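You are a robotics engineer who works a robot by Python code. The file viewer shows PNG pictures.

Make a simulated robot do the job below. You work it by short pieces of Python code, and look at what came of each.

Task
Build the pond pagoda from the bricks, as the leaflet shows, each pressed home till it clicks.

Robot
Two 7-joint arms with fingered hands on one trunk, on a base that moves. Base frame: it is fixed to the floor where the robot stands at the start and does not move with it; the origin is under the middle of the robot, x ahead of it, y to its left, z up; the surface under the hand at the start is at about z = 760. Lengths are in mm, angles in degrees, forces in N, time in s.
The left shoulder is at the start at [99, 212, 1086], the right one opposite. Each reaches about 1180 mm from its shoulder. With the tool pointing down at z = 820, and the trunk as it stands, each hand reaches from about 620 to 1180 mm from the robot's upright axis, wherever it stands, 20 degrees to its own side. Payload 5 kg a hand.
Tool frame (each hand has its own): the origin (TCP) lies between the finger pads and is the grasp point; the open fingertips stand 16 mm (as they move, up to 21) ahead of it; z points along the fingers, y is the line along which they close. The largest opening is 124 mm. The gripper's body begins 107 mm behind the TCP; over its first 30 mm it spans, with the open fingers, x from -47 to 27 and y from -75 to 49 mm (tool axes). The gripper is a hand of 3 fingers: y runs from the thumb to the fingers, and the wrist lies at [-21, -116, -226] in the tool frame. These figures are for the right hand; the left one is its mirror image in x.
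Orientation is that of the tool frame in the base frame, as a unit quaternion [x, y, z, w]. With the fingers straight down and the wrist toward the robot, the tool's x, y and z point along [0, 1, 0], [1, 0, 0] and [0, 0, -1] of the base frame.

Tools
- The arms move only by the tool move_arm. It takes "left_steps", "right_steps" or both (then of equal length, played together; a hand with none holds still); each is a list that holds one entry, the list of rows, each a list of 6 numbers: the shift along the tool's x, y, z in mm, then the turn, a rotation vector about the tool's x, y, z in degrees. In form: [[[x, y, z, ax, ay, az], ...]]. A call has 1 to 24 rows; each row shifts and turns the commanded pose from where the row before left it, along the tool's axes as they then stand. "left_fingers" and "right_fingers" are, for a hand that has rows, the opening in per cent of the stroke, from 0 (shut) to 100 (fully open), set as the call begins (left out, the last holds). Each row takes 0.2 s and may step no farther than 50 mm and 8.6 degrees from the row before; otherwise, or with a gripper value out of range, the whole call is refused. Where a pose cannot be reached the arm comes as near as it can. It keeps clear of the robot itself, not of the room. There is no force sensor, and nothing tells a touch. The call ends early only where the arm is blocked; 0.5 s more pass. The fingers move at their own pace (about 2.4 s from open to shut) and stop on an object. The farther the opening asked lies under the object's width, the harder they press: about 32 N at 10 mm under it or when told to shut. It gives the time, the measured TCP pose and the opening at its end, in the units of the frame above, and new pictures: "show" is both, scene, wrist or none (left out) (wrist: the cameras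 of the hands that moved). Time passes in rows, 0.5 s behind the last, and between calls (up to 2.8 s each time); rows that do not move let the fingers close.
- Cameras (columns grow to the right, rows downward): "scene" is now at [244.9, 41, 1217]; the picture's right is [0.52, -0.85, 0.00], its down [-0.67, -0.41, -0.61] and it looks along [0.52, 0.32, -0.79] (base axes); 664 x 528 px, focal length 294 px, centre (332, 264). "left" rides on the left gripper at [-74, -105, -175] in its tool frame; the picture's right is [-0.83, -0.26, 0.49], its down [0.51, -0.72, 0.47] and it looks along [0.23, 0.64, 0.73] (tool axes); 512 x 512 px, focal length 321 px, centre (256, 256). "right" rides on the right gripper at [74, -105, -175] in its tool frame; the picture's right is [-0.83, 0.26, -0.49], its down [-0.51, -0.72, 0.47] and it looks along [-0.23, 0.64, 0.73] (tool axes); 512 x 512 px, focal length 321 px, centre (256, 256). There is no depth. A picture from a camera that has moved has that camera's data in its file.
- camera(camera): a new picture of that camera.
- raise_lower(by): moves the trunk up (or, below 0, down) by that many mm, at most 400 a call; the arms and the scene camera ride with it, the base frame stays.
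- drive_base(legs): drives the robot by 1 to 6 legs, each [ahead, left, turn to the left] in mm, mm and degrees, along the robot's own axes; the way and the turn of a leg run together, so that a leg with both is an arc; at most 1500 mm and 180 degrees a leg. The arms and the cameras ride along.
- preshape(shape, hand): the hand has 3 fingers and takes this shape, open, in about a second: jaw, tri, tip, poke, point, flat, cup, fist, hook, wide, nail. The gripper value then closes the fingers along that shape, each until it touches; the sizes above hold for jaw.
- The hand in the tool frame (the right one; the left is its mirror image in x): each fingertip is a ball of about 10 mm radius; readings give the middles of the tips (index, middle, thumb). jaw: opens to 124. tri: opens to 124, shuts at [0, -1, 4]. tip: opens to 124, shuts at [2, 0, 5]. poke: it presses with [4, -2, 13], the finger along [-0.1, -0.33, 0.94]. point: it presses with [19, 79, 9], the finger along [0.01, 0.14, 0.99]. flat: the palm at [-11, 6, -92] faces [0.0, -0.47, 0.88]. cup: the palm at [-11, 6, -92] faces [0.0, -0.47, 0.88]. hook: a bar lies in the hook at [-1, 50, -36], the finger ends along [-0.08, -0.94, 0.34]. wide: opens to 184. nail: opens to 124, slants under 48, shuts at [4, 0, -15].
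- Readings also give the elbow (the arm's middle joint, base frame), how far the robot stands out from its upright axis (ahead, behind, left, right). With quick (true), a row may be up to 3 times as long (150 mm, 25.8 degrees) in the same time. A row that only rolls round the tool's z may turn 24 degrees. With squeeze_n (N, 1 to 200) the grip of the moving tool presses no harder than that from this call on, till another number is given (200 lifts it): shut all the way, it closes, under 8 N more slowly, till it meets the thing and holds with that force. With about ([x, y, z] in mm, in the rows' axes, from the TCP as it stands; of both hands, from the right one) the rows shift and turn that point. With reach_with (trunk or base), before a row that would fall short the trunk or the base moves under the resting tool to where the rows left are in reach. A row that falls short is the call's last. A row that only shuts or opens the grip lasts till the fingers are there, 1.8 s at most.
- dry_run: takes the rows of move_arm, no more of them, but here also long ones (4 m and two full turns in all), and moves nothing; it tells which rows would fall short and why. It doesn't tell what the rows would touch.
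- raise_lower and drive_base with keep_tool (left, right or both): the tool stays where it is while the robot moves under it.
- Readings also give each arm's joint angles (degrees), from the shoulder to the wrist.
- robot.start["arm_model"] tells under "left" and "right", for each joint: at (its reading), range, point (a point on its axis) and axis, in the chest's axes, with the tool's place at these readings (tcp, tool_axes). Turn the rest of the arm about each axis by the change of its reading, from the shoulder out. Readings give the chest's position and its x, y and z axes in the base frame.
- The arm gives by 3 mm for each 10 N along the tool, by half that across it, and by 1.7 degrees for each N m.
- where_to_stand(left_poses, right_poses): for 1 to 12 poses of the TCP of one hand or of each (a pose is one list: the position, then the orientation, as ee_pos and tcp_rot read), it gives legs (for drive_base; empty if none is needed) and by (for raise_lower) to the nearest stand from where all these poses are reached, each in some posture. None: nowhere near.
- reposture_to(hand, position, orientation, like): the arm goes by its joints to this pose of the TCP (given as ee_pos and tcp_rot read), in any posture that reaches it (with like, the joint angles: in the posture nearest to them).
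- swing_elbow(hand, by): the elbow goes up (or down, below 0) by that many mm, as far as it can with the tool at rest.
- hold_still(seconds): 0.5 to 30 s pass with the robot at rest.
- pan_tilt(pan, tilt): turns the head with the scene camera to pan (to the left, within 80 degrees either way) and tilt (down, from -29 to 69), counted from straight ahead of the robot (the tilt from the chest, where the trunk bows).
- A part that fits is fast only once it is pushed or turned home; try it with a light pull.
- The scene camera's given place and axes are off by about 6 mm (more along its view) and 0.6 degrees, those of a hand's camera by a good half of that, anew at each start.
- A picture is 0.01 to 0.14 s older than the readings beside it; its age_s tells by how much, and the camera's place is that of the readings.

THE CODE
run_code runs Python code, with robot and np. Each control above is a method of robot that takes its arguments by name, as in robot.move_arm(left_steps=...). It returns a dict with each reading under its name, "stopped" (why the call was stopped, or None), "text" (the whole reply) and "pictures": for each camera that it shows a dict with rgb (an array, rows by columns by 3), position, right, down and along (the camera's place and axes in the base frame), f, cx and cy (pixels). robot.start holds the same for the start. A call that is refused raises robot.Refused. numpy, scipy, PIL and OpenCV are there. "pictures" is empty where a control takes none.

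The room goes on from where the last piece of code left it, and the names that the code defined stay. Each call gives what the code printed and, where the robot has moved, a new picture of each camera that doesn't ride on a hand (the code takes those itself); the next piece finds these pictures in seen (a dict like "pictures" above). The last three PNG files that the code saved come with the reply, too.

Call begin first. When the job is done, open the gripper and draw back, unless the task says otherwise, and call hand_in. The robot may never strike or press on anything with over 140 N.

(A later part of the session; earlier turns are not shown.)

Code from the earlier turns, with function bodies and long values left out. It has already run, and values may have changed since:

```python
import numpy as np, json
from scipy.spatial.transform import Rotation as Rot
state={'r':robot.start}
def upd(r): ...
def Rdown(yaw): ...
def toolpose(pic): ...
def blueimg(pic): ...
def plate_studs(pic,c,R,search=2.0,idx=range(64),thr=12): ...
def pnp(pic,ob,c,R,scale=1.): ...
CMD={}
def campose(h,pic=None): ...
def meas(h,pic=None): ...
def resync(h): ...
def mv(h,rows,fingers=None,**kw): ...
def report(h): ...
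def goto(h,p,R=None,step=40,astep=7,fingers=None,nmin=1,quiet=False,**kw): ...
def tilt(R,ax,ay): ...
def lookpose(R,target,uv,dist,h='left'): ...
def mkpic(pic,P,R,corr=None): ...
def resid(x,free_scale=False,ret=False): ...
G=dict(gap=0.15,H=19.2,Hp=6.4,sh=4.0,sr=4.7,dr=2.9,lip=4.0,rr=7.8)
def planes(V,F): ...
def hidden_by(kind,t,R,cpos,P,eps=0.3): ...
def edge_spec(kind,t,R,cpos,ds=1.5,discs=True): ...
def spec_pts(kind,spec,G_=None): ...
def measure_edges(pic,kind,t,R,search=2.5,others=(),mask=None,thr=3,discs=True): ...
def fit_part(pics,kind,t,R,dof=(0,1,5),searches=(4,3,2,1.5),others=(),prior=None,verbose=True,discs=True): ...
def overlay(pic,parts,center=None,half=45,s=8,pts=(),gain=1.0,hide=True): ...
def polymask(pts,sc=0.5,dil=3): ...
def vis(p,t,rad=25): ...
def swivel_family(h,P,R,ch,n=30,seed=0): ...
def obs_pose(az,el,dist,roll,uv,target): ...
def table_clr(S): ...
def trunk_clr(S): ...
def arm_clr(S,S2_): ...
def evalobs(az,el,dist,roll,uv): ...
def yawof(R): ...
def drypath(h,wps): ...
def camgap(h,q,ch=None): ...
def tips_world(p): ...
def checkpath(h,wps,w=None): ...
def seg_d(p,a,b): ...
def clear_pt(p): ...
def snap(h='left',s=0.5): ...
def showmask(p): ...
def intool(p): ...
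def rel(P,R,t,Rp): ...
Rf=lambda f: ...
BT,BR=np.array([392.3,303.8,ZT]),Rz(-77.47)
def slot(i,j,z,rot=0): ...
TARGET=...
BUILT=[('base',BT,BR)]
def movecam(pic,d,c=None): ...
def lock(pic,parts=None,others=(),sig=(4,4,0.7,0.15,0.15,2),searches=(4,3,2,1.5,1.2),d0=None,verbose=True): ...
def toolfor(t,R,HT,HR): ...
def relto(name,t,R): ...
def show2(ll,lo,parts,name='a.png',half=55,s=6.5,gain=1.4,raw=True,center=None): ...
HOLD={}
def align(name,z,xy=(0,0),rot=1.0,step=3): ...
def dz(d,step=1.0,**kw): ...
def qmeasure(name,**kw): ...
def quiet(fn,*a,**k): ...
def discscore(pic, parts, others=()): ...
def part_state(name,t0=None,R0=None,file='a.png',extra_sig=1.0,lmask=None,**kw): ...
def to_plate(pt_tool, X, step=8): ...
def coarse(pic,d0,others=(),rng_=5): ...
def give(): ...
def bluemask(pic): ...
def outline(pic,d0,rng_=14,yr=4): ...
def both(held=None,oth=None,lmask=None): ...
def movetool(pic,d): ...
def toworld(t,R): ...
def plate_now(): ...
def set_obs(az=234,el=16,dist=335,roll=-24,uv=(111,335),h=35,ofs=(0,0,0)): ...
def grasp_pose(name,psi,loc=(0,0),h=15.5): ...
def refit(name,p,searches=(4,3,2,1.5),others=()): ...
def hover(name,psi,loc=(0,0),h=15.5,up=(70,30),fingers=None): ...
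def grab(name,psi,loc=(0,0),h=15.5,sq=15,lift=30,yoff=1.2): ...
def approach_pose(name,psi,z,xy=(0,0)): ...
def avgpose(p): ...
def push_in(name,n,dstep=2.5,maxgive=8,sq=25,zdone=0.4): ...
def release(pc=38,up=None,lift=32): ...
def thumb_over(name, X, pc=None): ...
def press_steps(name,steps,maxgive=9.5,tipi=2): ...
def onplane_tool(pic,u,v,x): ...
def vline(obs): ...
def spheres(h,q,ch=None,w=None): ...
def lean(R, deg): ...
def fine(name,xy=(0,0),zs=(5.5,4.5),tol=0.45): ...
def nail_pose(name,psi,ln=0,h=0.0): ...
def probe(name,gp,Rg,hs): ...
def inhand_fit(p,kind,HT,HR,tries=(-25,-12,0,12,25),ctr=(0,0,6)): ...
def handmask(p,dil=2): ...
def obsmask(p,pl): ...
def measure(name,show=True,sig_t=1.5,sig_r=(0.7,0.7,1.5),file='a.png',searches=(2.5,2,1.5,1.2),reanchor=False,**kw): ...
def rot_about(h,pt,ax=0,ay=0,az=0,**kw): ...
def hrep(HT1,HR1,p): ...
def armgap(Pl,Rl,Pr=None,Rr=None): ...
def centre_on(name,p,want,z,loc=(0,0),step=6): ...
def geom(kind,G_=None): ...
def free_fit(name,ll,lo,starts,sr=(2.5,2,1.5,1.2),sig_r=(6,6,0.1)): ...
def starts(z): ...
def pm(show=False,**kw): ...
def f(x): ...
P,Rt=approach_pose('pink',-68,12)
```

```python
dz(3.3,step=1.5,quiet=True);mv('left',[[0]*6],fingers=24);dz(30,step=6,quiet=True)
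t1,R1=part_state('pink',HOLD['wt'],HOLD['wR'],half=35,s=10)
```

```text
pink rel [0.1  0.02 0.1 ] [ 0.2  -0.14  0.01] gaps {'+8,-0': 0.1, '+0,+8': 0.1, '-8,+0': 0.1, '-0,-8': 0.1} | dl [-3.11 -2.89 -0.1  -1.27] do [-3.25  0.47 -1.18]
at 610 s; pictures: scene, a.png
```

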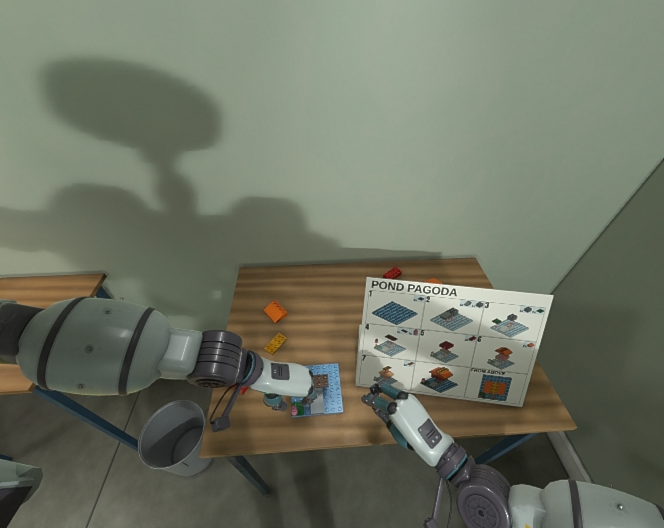

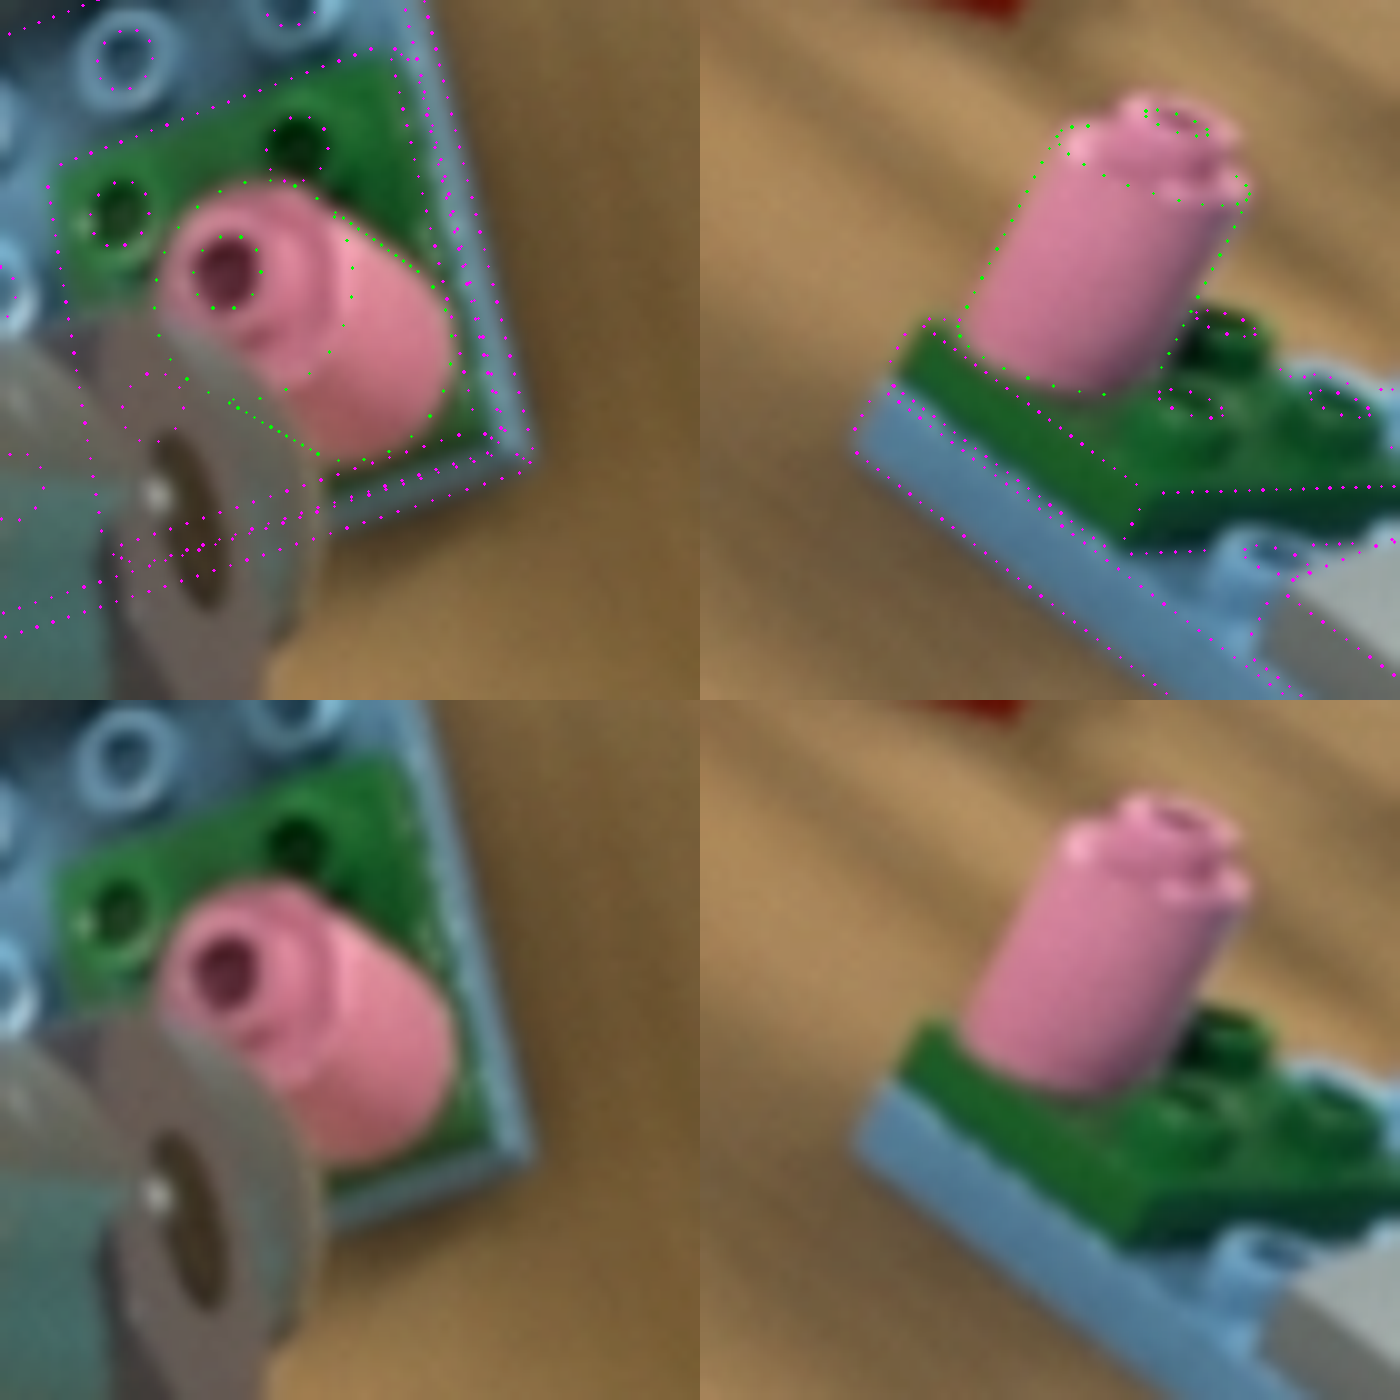

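```python
BUILT.append(TARGET['pink'])
gp,Rg=grasp_pose('red1',-17)
W=[(CMD['left'][0]+[-5,45,35],CMD['left'][1]),((370,480,865),Rdown(-30)),(gp+[0,0,70],Rg),(gp,Rg)]
checkpath('left',W,w=55)
goto('left',*W[0],step=15,quiet=True);upd(robot.preshape(shape='tri',hand='left'))
goto('left',*W[1],step=25,astep=7,fingers=42)
p=hover('red1',-17,up=(70,30),fingers=42);print(state['r']['left_width'],p['tips'].tolist())
```

```text
[325. 390. 859.] ok True q [  77.   72. -113.  132.   49.  -27.    5.] clr [116. 440.  66.] elbow [ 145.  864. 1294.] camgap (0, 999)
[370. 480. 865.] ok True q [  65.   80. -100.  133.   20.  -36.   54.] clr [163. 376.  97.] elbow [  75.  886. 1304.] camgap (0, 999)
[375. 516. 852.] ok True q [ 61.  82. -99. 132.  12. -41.  70.] clr [240. 357.  89.] elbow [  62.  888. 1305.] camgap (0, 999)
[375. 516. 782.] ok True q [  56.   77. -100.  125.    2.  -38.   78.] clr [270. 357.  19.] elbow [  86.  877. 1269.] camgap (0, 999)
left cmd [370. 480. 865.] meas-cmd [0.  0.7 1.8] aerr [ 0.3  0.  -0.1] w 53.9 q [ 64  81 -98 133  21 -36  53] clr [231. 369. 104.]
left cmd [381.4 536.5 852.2] meas-cmd [0.9 0.4 0.8] aerr [-0.2  0.4 -0.4] w 51.8 q [ 60  84 -96 131  15 -38  66] clr [290. 339.  91.]
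b24 t [374.71 516.18 761.5 ] ypr [162.98   0.     0.  ] n 267 mad 0.18
   moved [-0.66 -0.2 ] -0.23
left cmd [374.7 516.2 812.2] meas-cmd [ 0.2 -0.4  1.7] aerr [-0.   0.3 -0.4] w 51.8 q [  60   79 -100  129    7  -39   73] clr [266. 351.  52.]
b24 t [374.69 516.3  761.5 ] ypr [162.99   0.     0.  ] n 209 mad 0.19
   moved [-0.01  0.13] 0.01
51.8 [[-11.9, 35.8, 5.0], [12.0, 35.6, 5.0], [-0.4, -37.0, 3.9]]
at 618 s; pictures: scene, a.png
```

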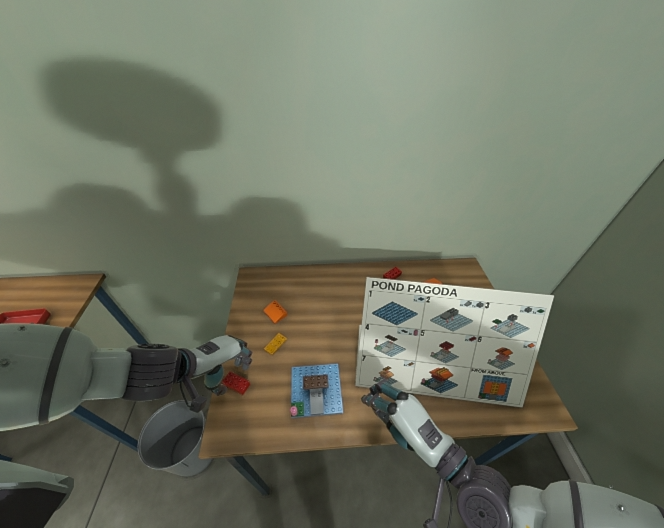

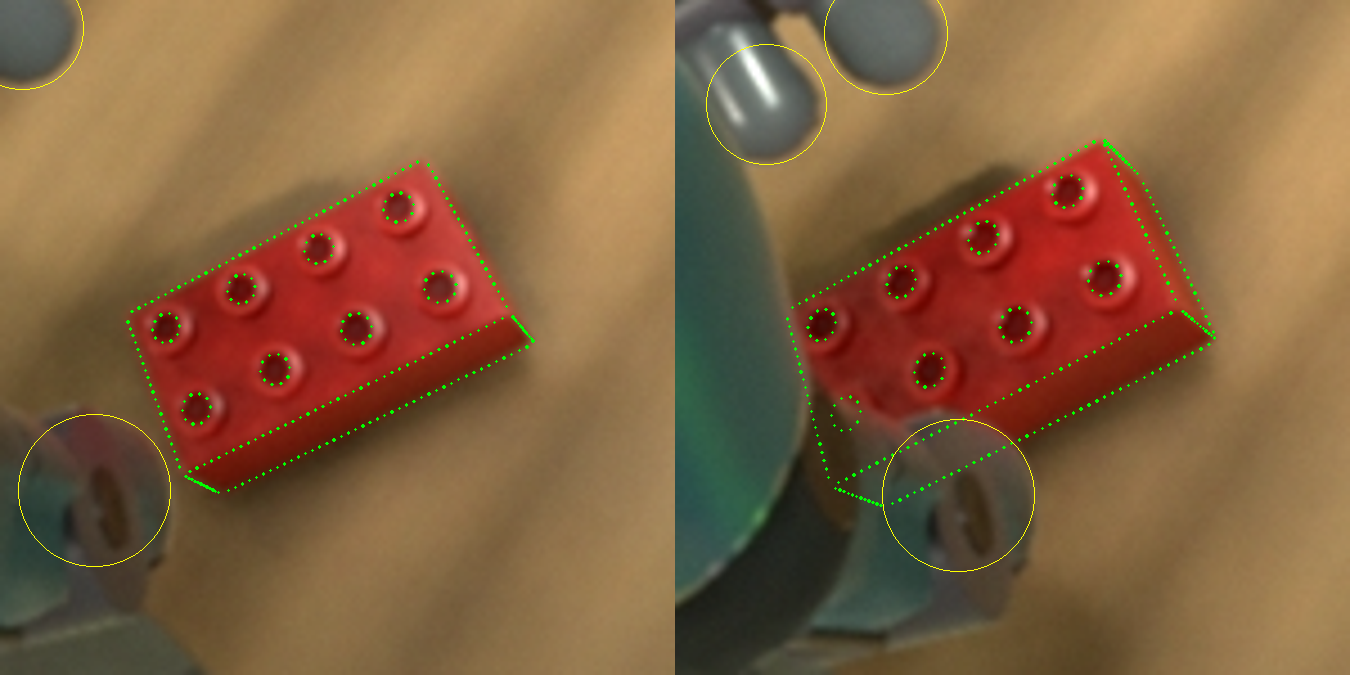

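```python
p1=grab('red1',-17,h=14.8,sq=18,lift=30)
P,Rt=approach_pose('redL',-77.5,16);HOLD['Ra']=None;print(P,yawof(Rt)-90)
W=[(CMD['left'][0]+[0,-10,60],CMD['left'][1]),((385,410,885),Rt),(P+[0,0,22],Rt),(P,Rt),(P-[0,0,16],Rt)]
checkpath('left',W)
kw=dict(az=234,el=12,dist=345,roll=-24,uv=(108,330),h=52)
Pr,Rr=obs_pose(kw['az'],kw['el'],kw['dist'],kw['roll'],kw['uv'],plate_now()+[0,0,kw['h']]);checkpath('right',[(Pr,Rr)])
```

```text
left cmd [375.8 516.  781.5] meas-cmd [0.8 0.5 1.8] aerr [-0.1  0.3 -0.4] w 51.8 q [  57   77 -100  125    3  -38   76] clr [264. 350.  20.]
width 25.0 [[-11.7, 19.8, 6.4], [13.3, 22.2, 4.5], [-0.3, -24.7, 3.6]]
b24 t [374.54 517.6  761.5 ] ypr [160.06   0.     0.  ] n 153 mad 0.27
   moved [-0.16  1.3 ] -2.92
in hand [ 0.62 -1.81 20.9 ]
width 25.0 [[-13.1, 20.1, 4.4], [13.3, 22.2, 4.5], [-0.3, -24.7, 3.6]]
[391.48 320.35 849.6 ] -73.42767318039736
[376. 506. 872.] ok True q [ 63.  82. -97. 135.  15. -43.  68.] clr [267. 358.  56.] elbow [  61.  887. 1309.] camgap (0, 999)
[385. 410. 885.] ok True q [  83.   71. -110.  126.   77.  -30.  -22.] clr [150. 364. 110.] elbow [ 158.  860. 1307.] camgap (0, 999)
[391. 320. 872.] ok True q [  79.   61. -106.  126.   61.  -33.   -1.] clr [ 73. 379. 109.] elbow [ 229.  817. 1268.] camgap (0, 999)
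[391. 320. 850.] ok True q [  77.   60. -107.  124.   59.  -31.   -1.] clr [ 65. 381.  87.] elbow [ 231.  813. 1258.] camgap (0, 999)
[391. 320. 834.] ok True q [  75.   59. -107.  123.   58.  -30.   -1.] clr [ 59. 381.  71.] elbow [ 233.  809. 1250.] camgap (0, 999)
[383. 147. 881.] ok True q [  36.   61.  -88.  117. -115.  -41.  157.] clr [ 81. 479.  72.] elbow [ 100. -407. 1137.] camgap (0, 999)
at 624 s; pictures: scene, a.png
```

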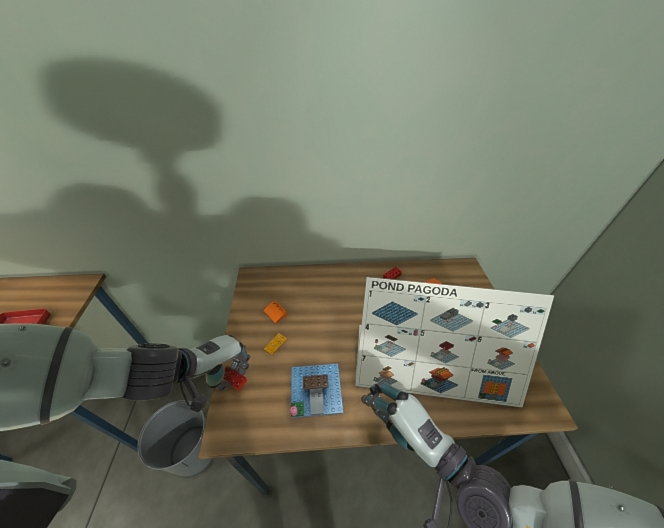

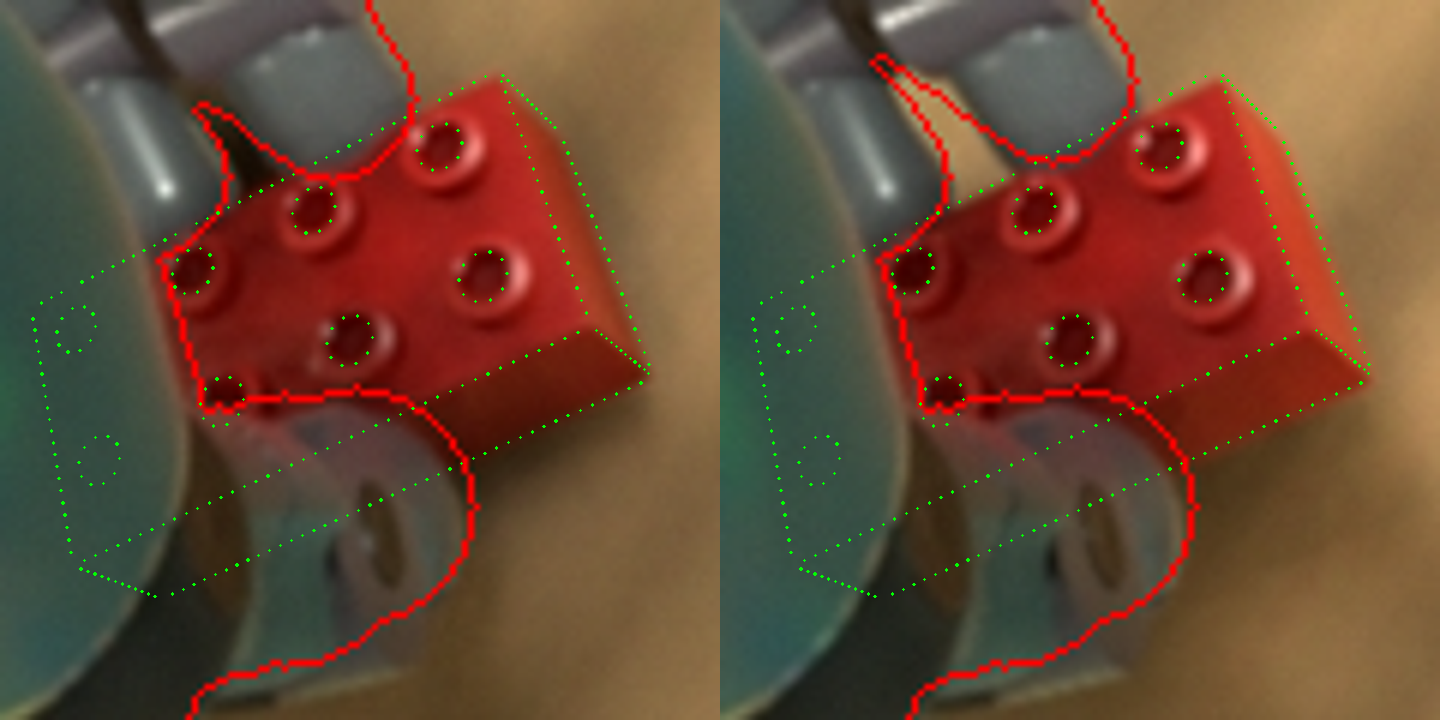

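```python
set_obs(**kw)
goto('left',*W[0],step=15,quiet=True);goto('left',*W[1],step=20,astep=6,quiet=True);print(armgap(P-[0,0,16],Rt))
goto('left',*W[2],step=15,quiet=True);goto('left',*W[3],step=8)
t1,R1=qmeasure('redL',sig_t=2,sig_r=(2,2,2),searches=(3.5,2.5,2,1.5,1.2),reanchor=True,half=65,s=5.5)
```

```text
[383. 147. 881.] ok True q [  36.   61.  -88.  117. -115.  -41.  157.] clr [ 81. 479.  72.] elbow [ 100. -407. 1137.] camgap (0, 999)
right cmd [382.5 147.1 881.1] meas-cmd [-0.9  0.3  0.7] aerr [-0.   0.3  0.3] w 0.0 q [  36   61  -87  117 -115  -40  158] clr [ 82. 479.  74.]
(101, array([423., 263., 874.]), array([399., 142., 920.]))
left cmd [391.5 320.3 849.6] meas-cmd [-0.8  0.3  1.6] aerr [ 0.1  0.3 -0.1] w 25.8 q [  78   59 -108  124   60  -31   -1] clr [ 64. 380.  86.]
  pred [-0.54 -0.42 16.72] [-0.12  0.04 -0.08]  FIT [-1.14 -1.1  17.33] [-0.59  0.22  0.5 ] w 25.8 | plate [-4.18  0.47 -1.25]
at 632 s; pictures: scene, a.png
```

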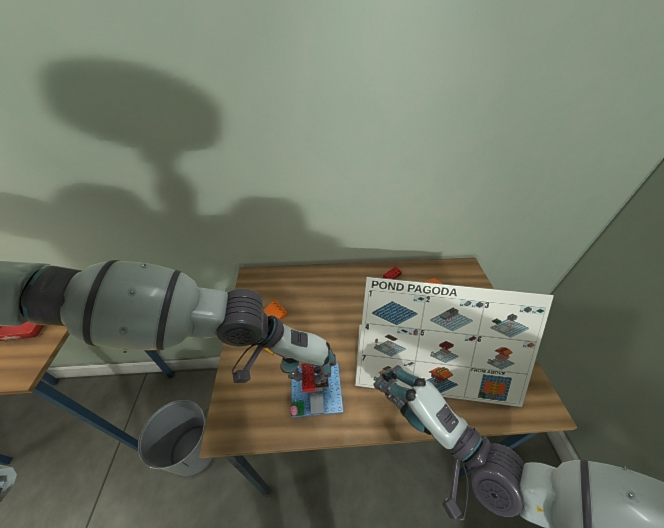

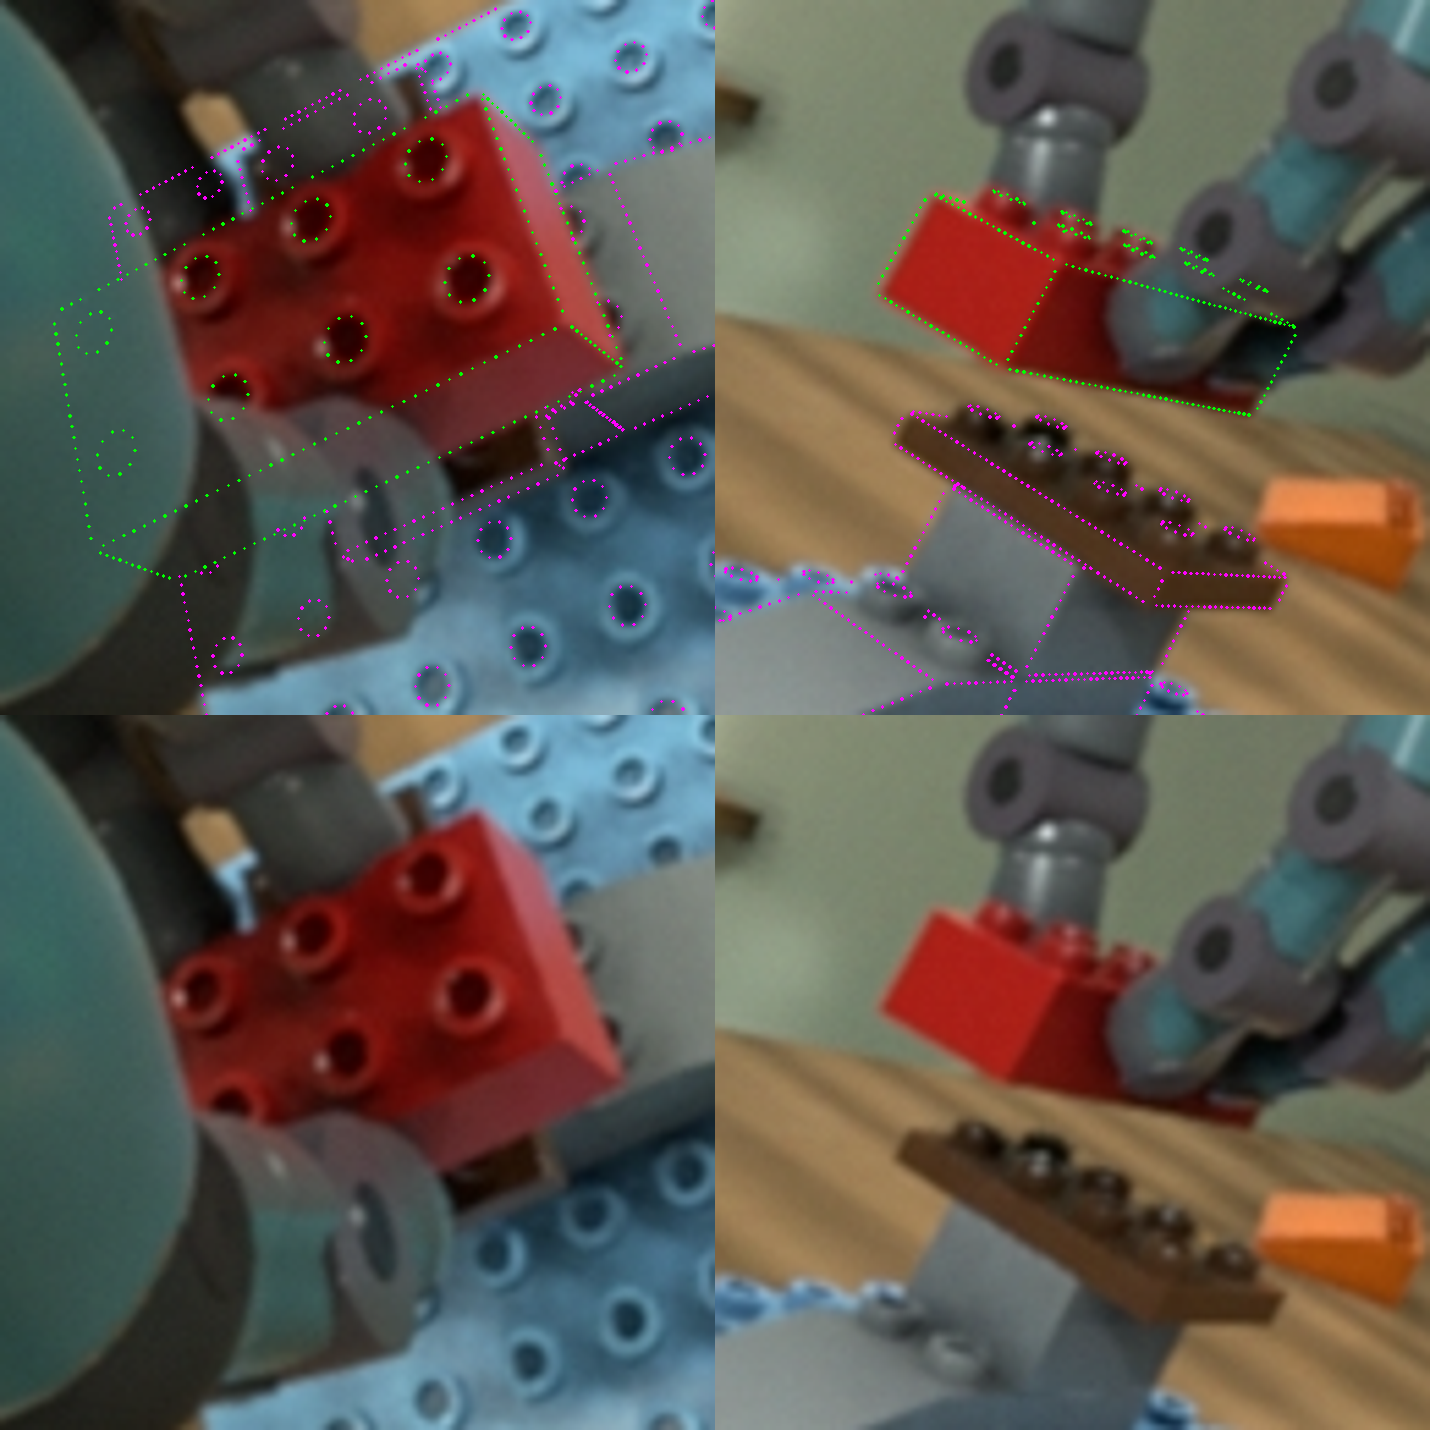

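```python
def qm(name,show=False,**kw): return qmeasure(name,sig_t=1.5,sig_r=(1,1,1.5),reanchor=True,show=show,half=65,s=5.5,**kw)
def fine2(name,xy=(0,0),z=4.2,tol=0.3,n=5):
    xy=np.array(xy,float)
    for it in range(n):
        e,a=relto(name,HOLD['wt'],HOLD['wR'])
        if abs(e[2]-z)<0.6 and np.abs(e[:2]-xy).max()<tol and abs(a[2])<0.7: return True
        near=abs(e[2]-z)<1.0
        quiet(align,name,z,xy=xy+(0.35*(e[:2]-xy) if near else 0),rot=0.4 if near else 0.7);qm(name,True)
    return np.abs(relto(name,HOLD['wt'],HOLD['wR'])[0][:2]-xy).max()<tol+0.15
mv('left',[[0]*6]*2,fingers=0,squeeze_n=25)
align('redL',7,rot=0.8,step=4);qm('redL')
print(fine2('redL',(-0.1,0.1)))
```

```text
left cmd [392.6 319.5 839.3] meas-cmd [-0.3  0.6  2. ] aerr [ 0.3 -0.  -0.2] w 24.1 q [  77   59 -108  123   58  -30   -1] clr [ 60. 380.  76.]
  pred [0.32 0.26 6.99] [ 0.06  0.17 -0.01]  FIT [-0.12  0.82  6.77] [1.42 0.69 0.58] w 24.1 | plate [-4.04  0.67 -1.21]
  pred [-0.57  0.42  4.03] [0.3  0.17 0.2 ]  FIT [-0.29  0.47  3.69] [ 0.43  0.82 -0.24] w 22.9 | plate [-3.37  1.21 -1.26]
  pred [ 0.23 -0.36  4.52] [ 0.28  0.39 -0.24]  FIT [ 0.12 -0.24  4.56] [ 0.55  0.78 -0.09] w 22.9 | plate [-3.56  1.06 -1.23]
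  pred [-0.46  0.66  3.6 ] [ 0.5   0.67 -0.18]  FIT [-0.41  0.63  3.6 ] [ 0.5   0.75 -0.17] w 22.9 | plate [-3.73  0.5  -1.28]
  pred [-0.02  0.05  4.57] [ 0.05  0.31 -0.14]  FIT [-0.21  0.05  4.54] [-0.07  0.56 -0.09] w 22.9 | plate [-3.71  0.42 -1.26]
True
at 639 s; pictures: scene, a.png
```

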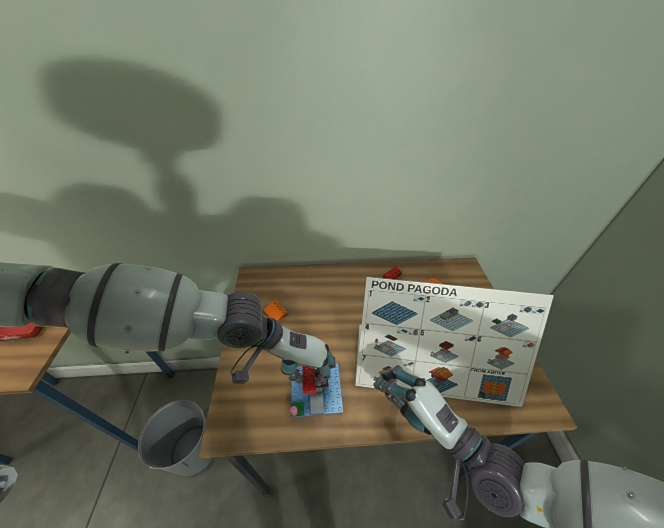

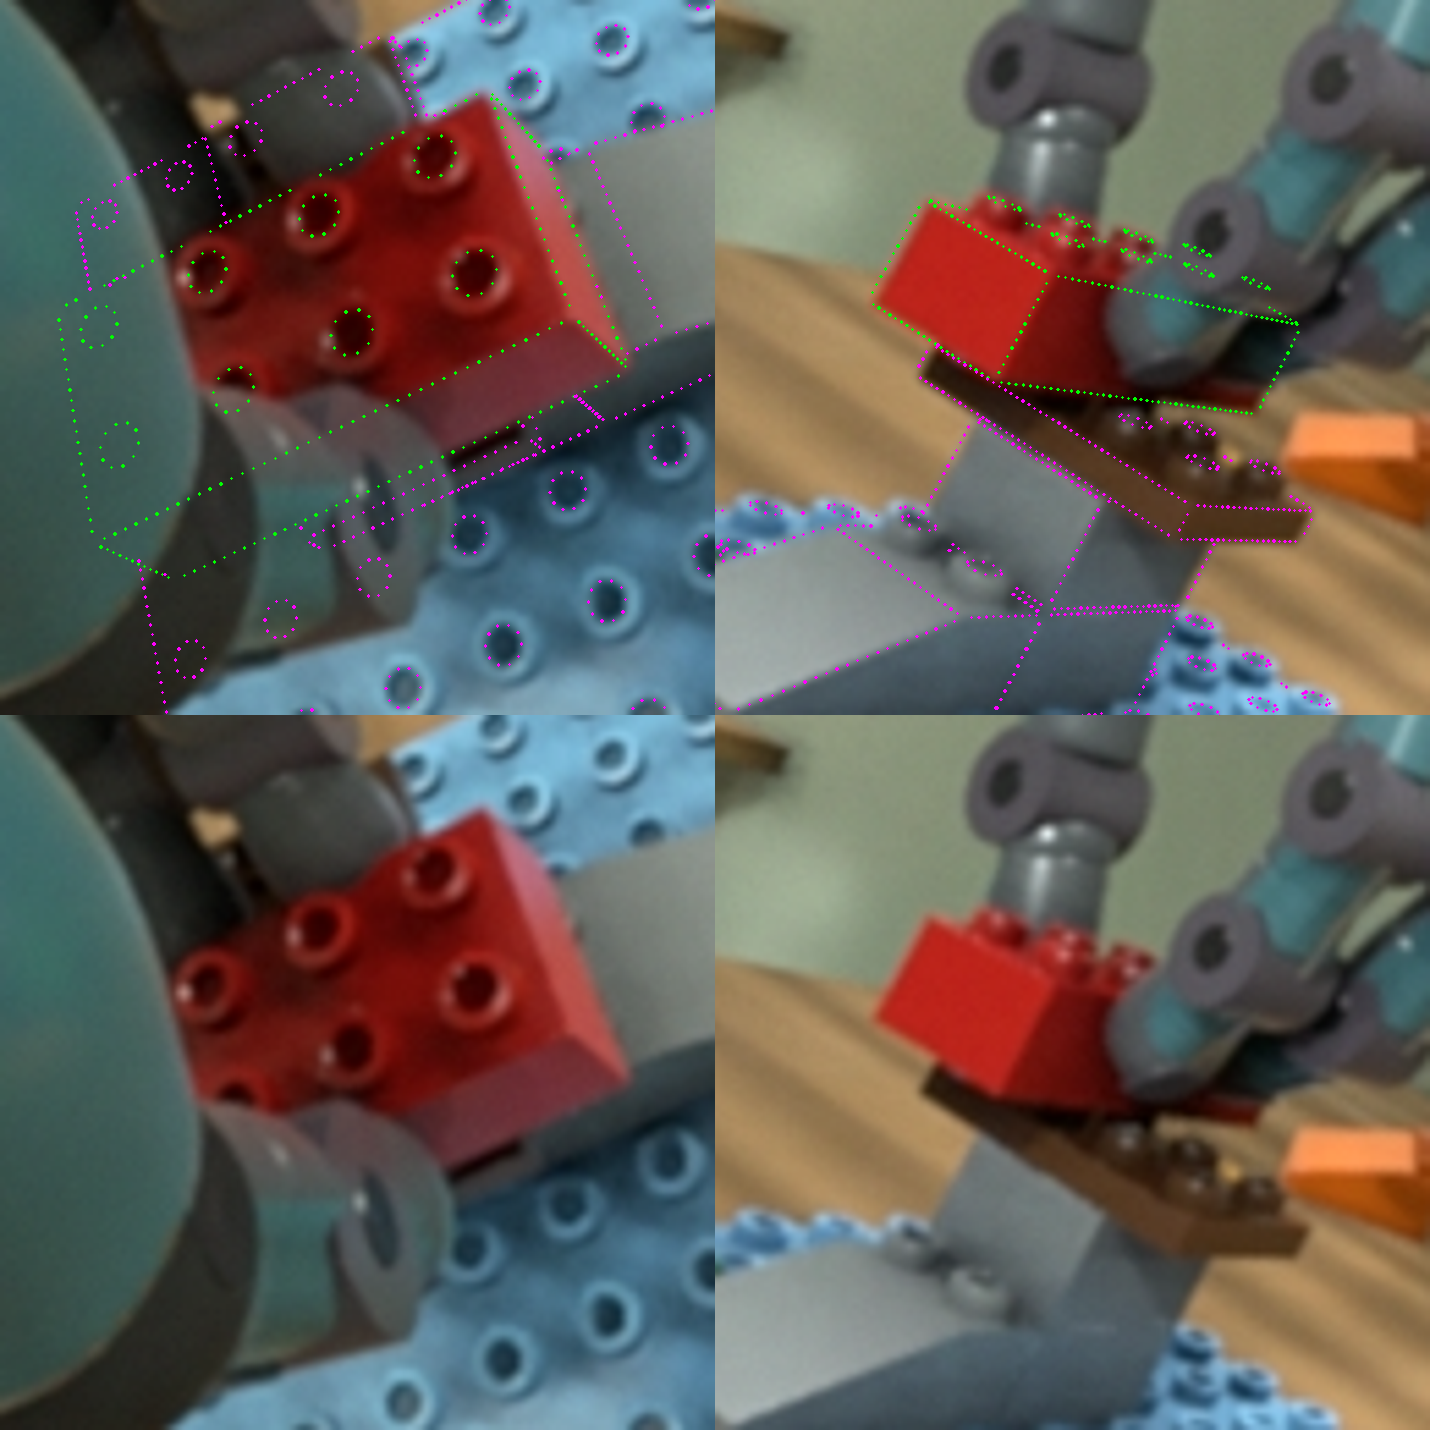

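```python
def other_state(name,extra=()):
    kind,tt,RR=TARGET[name];ll,lo=HOLD['ll'],HOLD['lo']
    oth=[b for b in BUILT if not np.allclose(b[1],tt)]+list(extra)
    pr=lambda t,R_:np.r_[(t-tt)/np.array([0.5,0.5,3]),np.degrees(Rot.from_matrix(R_@RR.T).as_rotvec())/np.array([3,3,0.7])]
    t1,R1=quiet(fit_part,[ll,lo],kind,tt,RR,dof=range(6),searches=(2.5,2,1.5,1.2),others=oth,prior=pr)
    e,a=relto(name,t1,R1);return f'{name} {e.round(1)} {a.round(1)}'
def push2(name,steps,maxgive=7.5,watch=('brown',),zdone=-9,maxtilt=3.5):
    state['loaded']=True
    for d in steps:
        dz(-d,step=1,quiet=True);t1,R1=qm(name,True);g_=give();e,a=relto(name,t1,R1)
        print('    give',round(g_,1),'inhand',HOLD['t'].round(1),*[other_state(w_,[(TARGET[name][0],t1,R1)]) for w_ in watch])
        if g_>maxgive or e[2]<zdone or np.abs(a[:2]).max()>maxtilt: break
    state['loaded']=False
push2('redL',[1.5,1.5,2,2,2],maxgive=6.5)
```

```text
pred [-0.25 -0.66  3.67] [-0.09  0.63 -0.07]  FIT [-0.13 -0.5   3.67] [ 0.24  0.63 -0.06] w 22.9 | plate [-3.13  0.47 -1.26]
    give 1.6 inhand [ 0.9 -2.7 20.8] brown [ 0.1  0.2 -0.2] [-0.6  0.   0.1]
  pred [-0.06 -0.54  3.29] [ 0.23  0.61 -0.08]  FIT [-0.15 -0.45  3.55] [ 0.62  0.46 -0.06] w 22.9 | plate [-2.91  0.45 -1.36]
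    give 2.7 inhand [ 0.9 -2.8 20.6] brown [ 0.1  0.1 -0.2] [-0.4  0.   0.1]
  pred [-0.11 -0.5   3.45] [ 0.68  0.46 -0.05]  FIT [-0.15 -0.5   3.59] [ 0.66  0.39 -0.03] w 23.0 | plate [-3.    0.49 -1.36]
    give 4.9 inhand [ 0.9 -2.8 20.5] brown [ 0.1  0.1 -0.3] [-0.4  0.1  0.2]
  pred [-0.03 -0.53  3.3 ] [ 0.68  0.39 -0.01]  FIT [-0.03 -0.52  3.56] [ 0.73  0.24 -0.06] w 23.3 | plate [-2.83 -0.08 -1.29]
    give 6.7 inhand [ 0.9 -2.8 20.2] brown [ 0.1  0.1 -0.2] [-0.2  0.1  0.2]
at 643 s; pictures: scene, a.png
```

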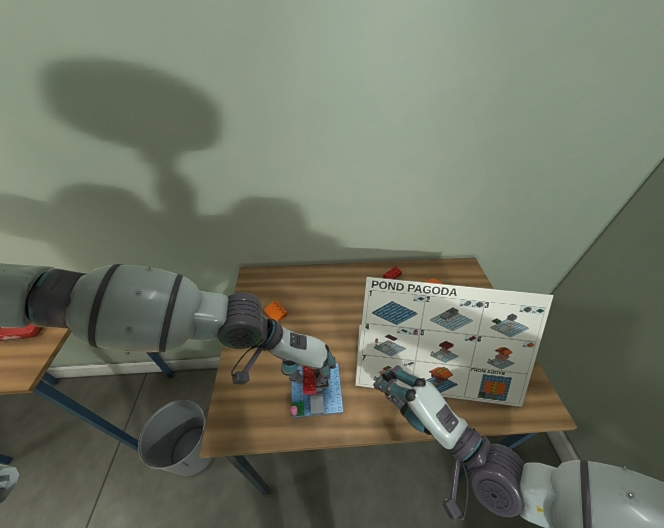

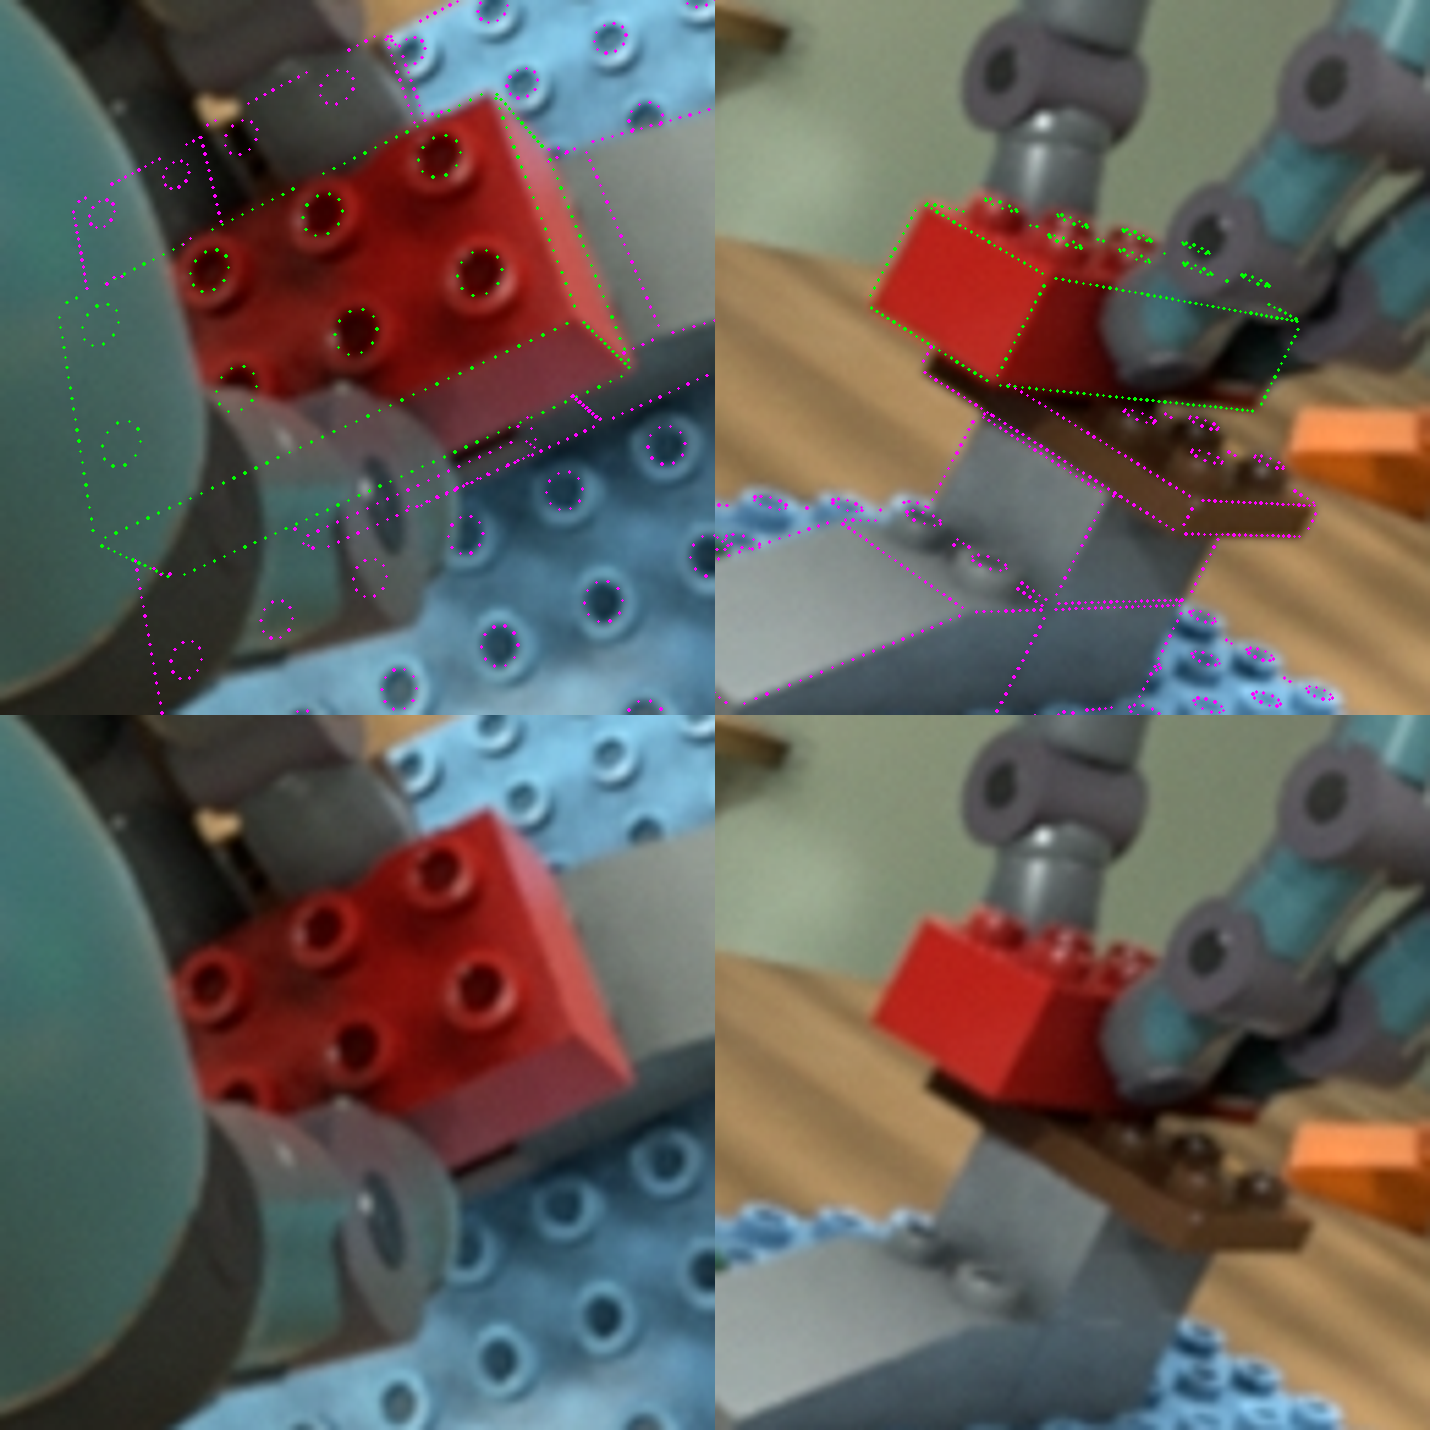

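```python
def land(name,xy=(0,0),zrim=3.55,n=6,pre=1.6,lift=2.2,meas=None,drop=0.45):
    # repeat the same short descent; correct the command by the miss of each landing
    meas=meas or (lambda:qm(name,True));xy=np.array(xy,float)
    for it in range(n):
        e,a=relto(name,HOLD['wt'],HOLD['wR']);g_=max(give()-0.7,0) if e[2]<zrim+0.35 else 0
        Pc,Rc_=CMD['left'];zt=Pc[2]+g_-(e[2]-zrim)      # command height of first touch
        err=e[:2]-xy
        if it and np.abs(err).max()<0.2: err=err+np.array([[0.3,0.3],[-0.3,0.3],[-0.3,-0.3],[0.3,-0.3]])[it%4]
        goto('left',np.r_[Pc[:2],zt+lift],step=1.5,quiet=True)
        Pn=Pc-BR@np.r_[err,0]
        goto('left',np.r_[Pn[:2],zt+lift],step=1.5,quiet=True)
        state['loaded']=True;goto('left',np.r_[Pn[:2],zt-pre],step=1.0,quiet=True);t1,R1=meas();state['loaded']=False
        e,a=relto(name,t1,R1);print('    give',round(give(),1))
        if e[2]<zrim-drop: return True
    return False
print(land('redL',(0.0,0.1)))
```

```text
pred [-0.47  1.04  3.59] [0.58 0.32 0.07]  FIT [-0.28  0.75  3.2 ] [-0.46 -0.01 -0.12] w 23.8 | plate [-2.39  0.53 -1.16]
    give 2.3
  pred [-0.37  0.66  3.52] [-0.42 -0.06 -0.08]  FIT [-0.34  0.6   3.49] [-0.65 -0.27 -0.2 ] w 23.8 | plate [-1.44  0.51 -1.09]
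    give 2.0
  pred [0.7  0.41 4.26] [-0.63 -0.25 -0.18]  FIT [0.63 0.48 4.17] [-0.47 -0.1  -0.26] w 23.9 | plate [-1.58  0.45 -1.07]
    give 2.7
  pred [-0.28  0.62  2.77] [-0.51 -0.08 -0.23]  FIT [-0.23  0.6   3.02] [-0.34 -0.36 -0.21] w 23.9 | plate [-1.48  0.33 -1.08]
    give 3.1
True
at 655 s; pictures: scene, a.png
```

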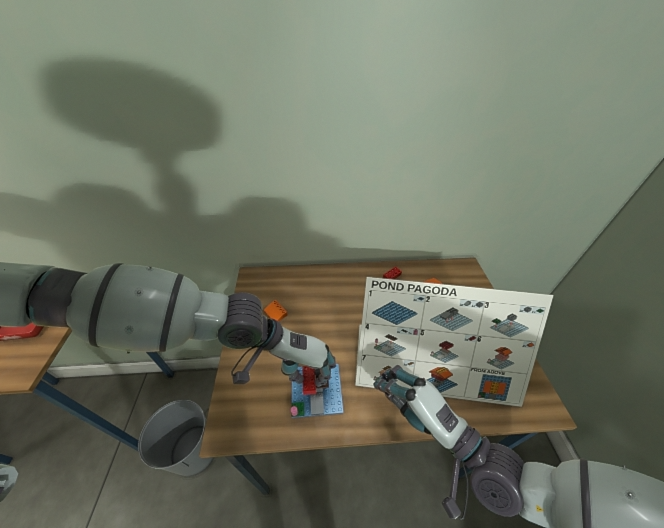

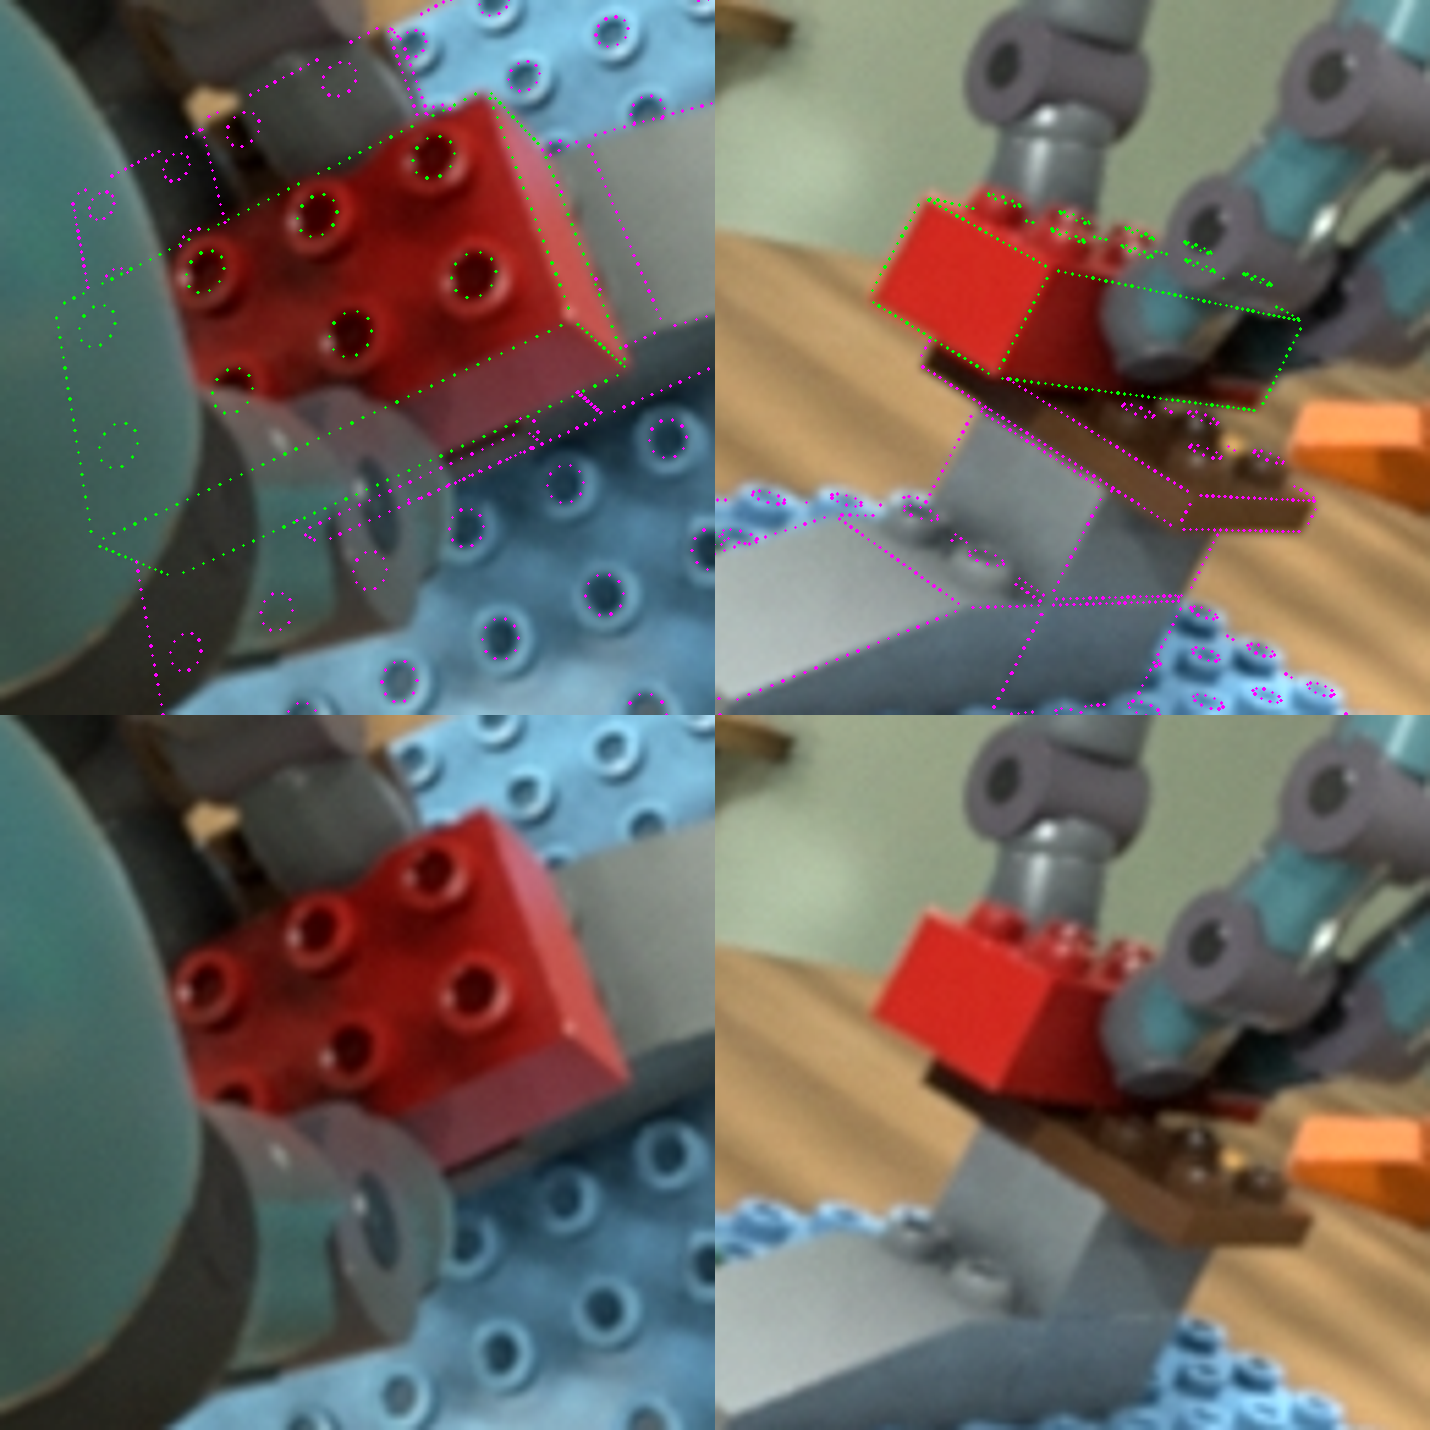

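```python
push2('redL',[1.5,1.5,1.5,1.5,1.5],maxgive=7)
```

```text
pred [-0.16  0.74  2.57] [-0.28 -0.31 -0.16]  FIT [-0.07  0.58  2.61] [-0.08 -0.42 -0.23] w 23.8 | plate [-1.3   0.49 -1.1 ]
    give 4.8 inhand [ 0.5 -2.5 20.4] brown [-0.1  0.1 -0.3] [-0.3  0.1  0.3]
  pred [-0.05  0.28  2.27] [ 0.02 -0.43 -0.19]  FIT [-0.1   0.46  2.44] [ 0.36 -0.54 -0.29] w 23.8 | plate [-1.41  0.43 -1.06]
    give 5.9 inhand [ 0.7 -2.6 20.3] brown [-0.1  0.1 -0.3] [-0.5 -0.1  0.2]
  pred [-0.18  0.5   0.24] [ 0.29 -0.55 -0.38]  FIT [ 0.18  0.42 -0.02] [ 0.3  -0.5   0.11] w 23.2 | plate [-1.04  0.77 -1.08]
    give 5.8 inhand [ 0.6 -2.2 20.5] brown [-0.1  0.1 -0.4] [-0.9 -0.4  0.2]
  pred [ 0.23  0.28 -0.48] [ 0.33 -0.49  0.11]  FIT [ 0.15  0.34 -0.46] [ 0.38  0.15 -0.09] w 23.2 | plate [-1.23  0.4  -1.11]
    give 6.8 inhand [ 0.6 -2.3 20.5] brown [-0.2  0.2  0.1] [-0.4  0.6  0.2]
  pred [ 0.24  0.37 -0.76] [ 0.38  0.14 -0.09]  FIT [ 0.19  0.36 -0.77] [-0.03  0.45 -0.09] w 23.5 | plate [-1.27  0.64 -1.04]
    give 7.7 inhand [ 0.6 -2.4 20.5] brown [-0.2  0.2 -0.1] [-0.8  0.4  0.1]
at 660 s; pictures: scene, a.png
```

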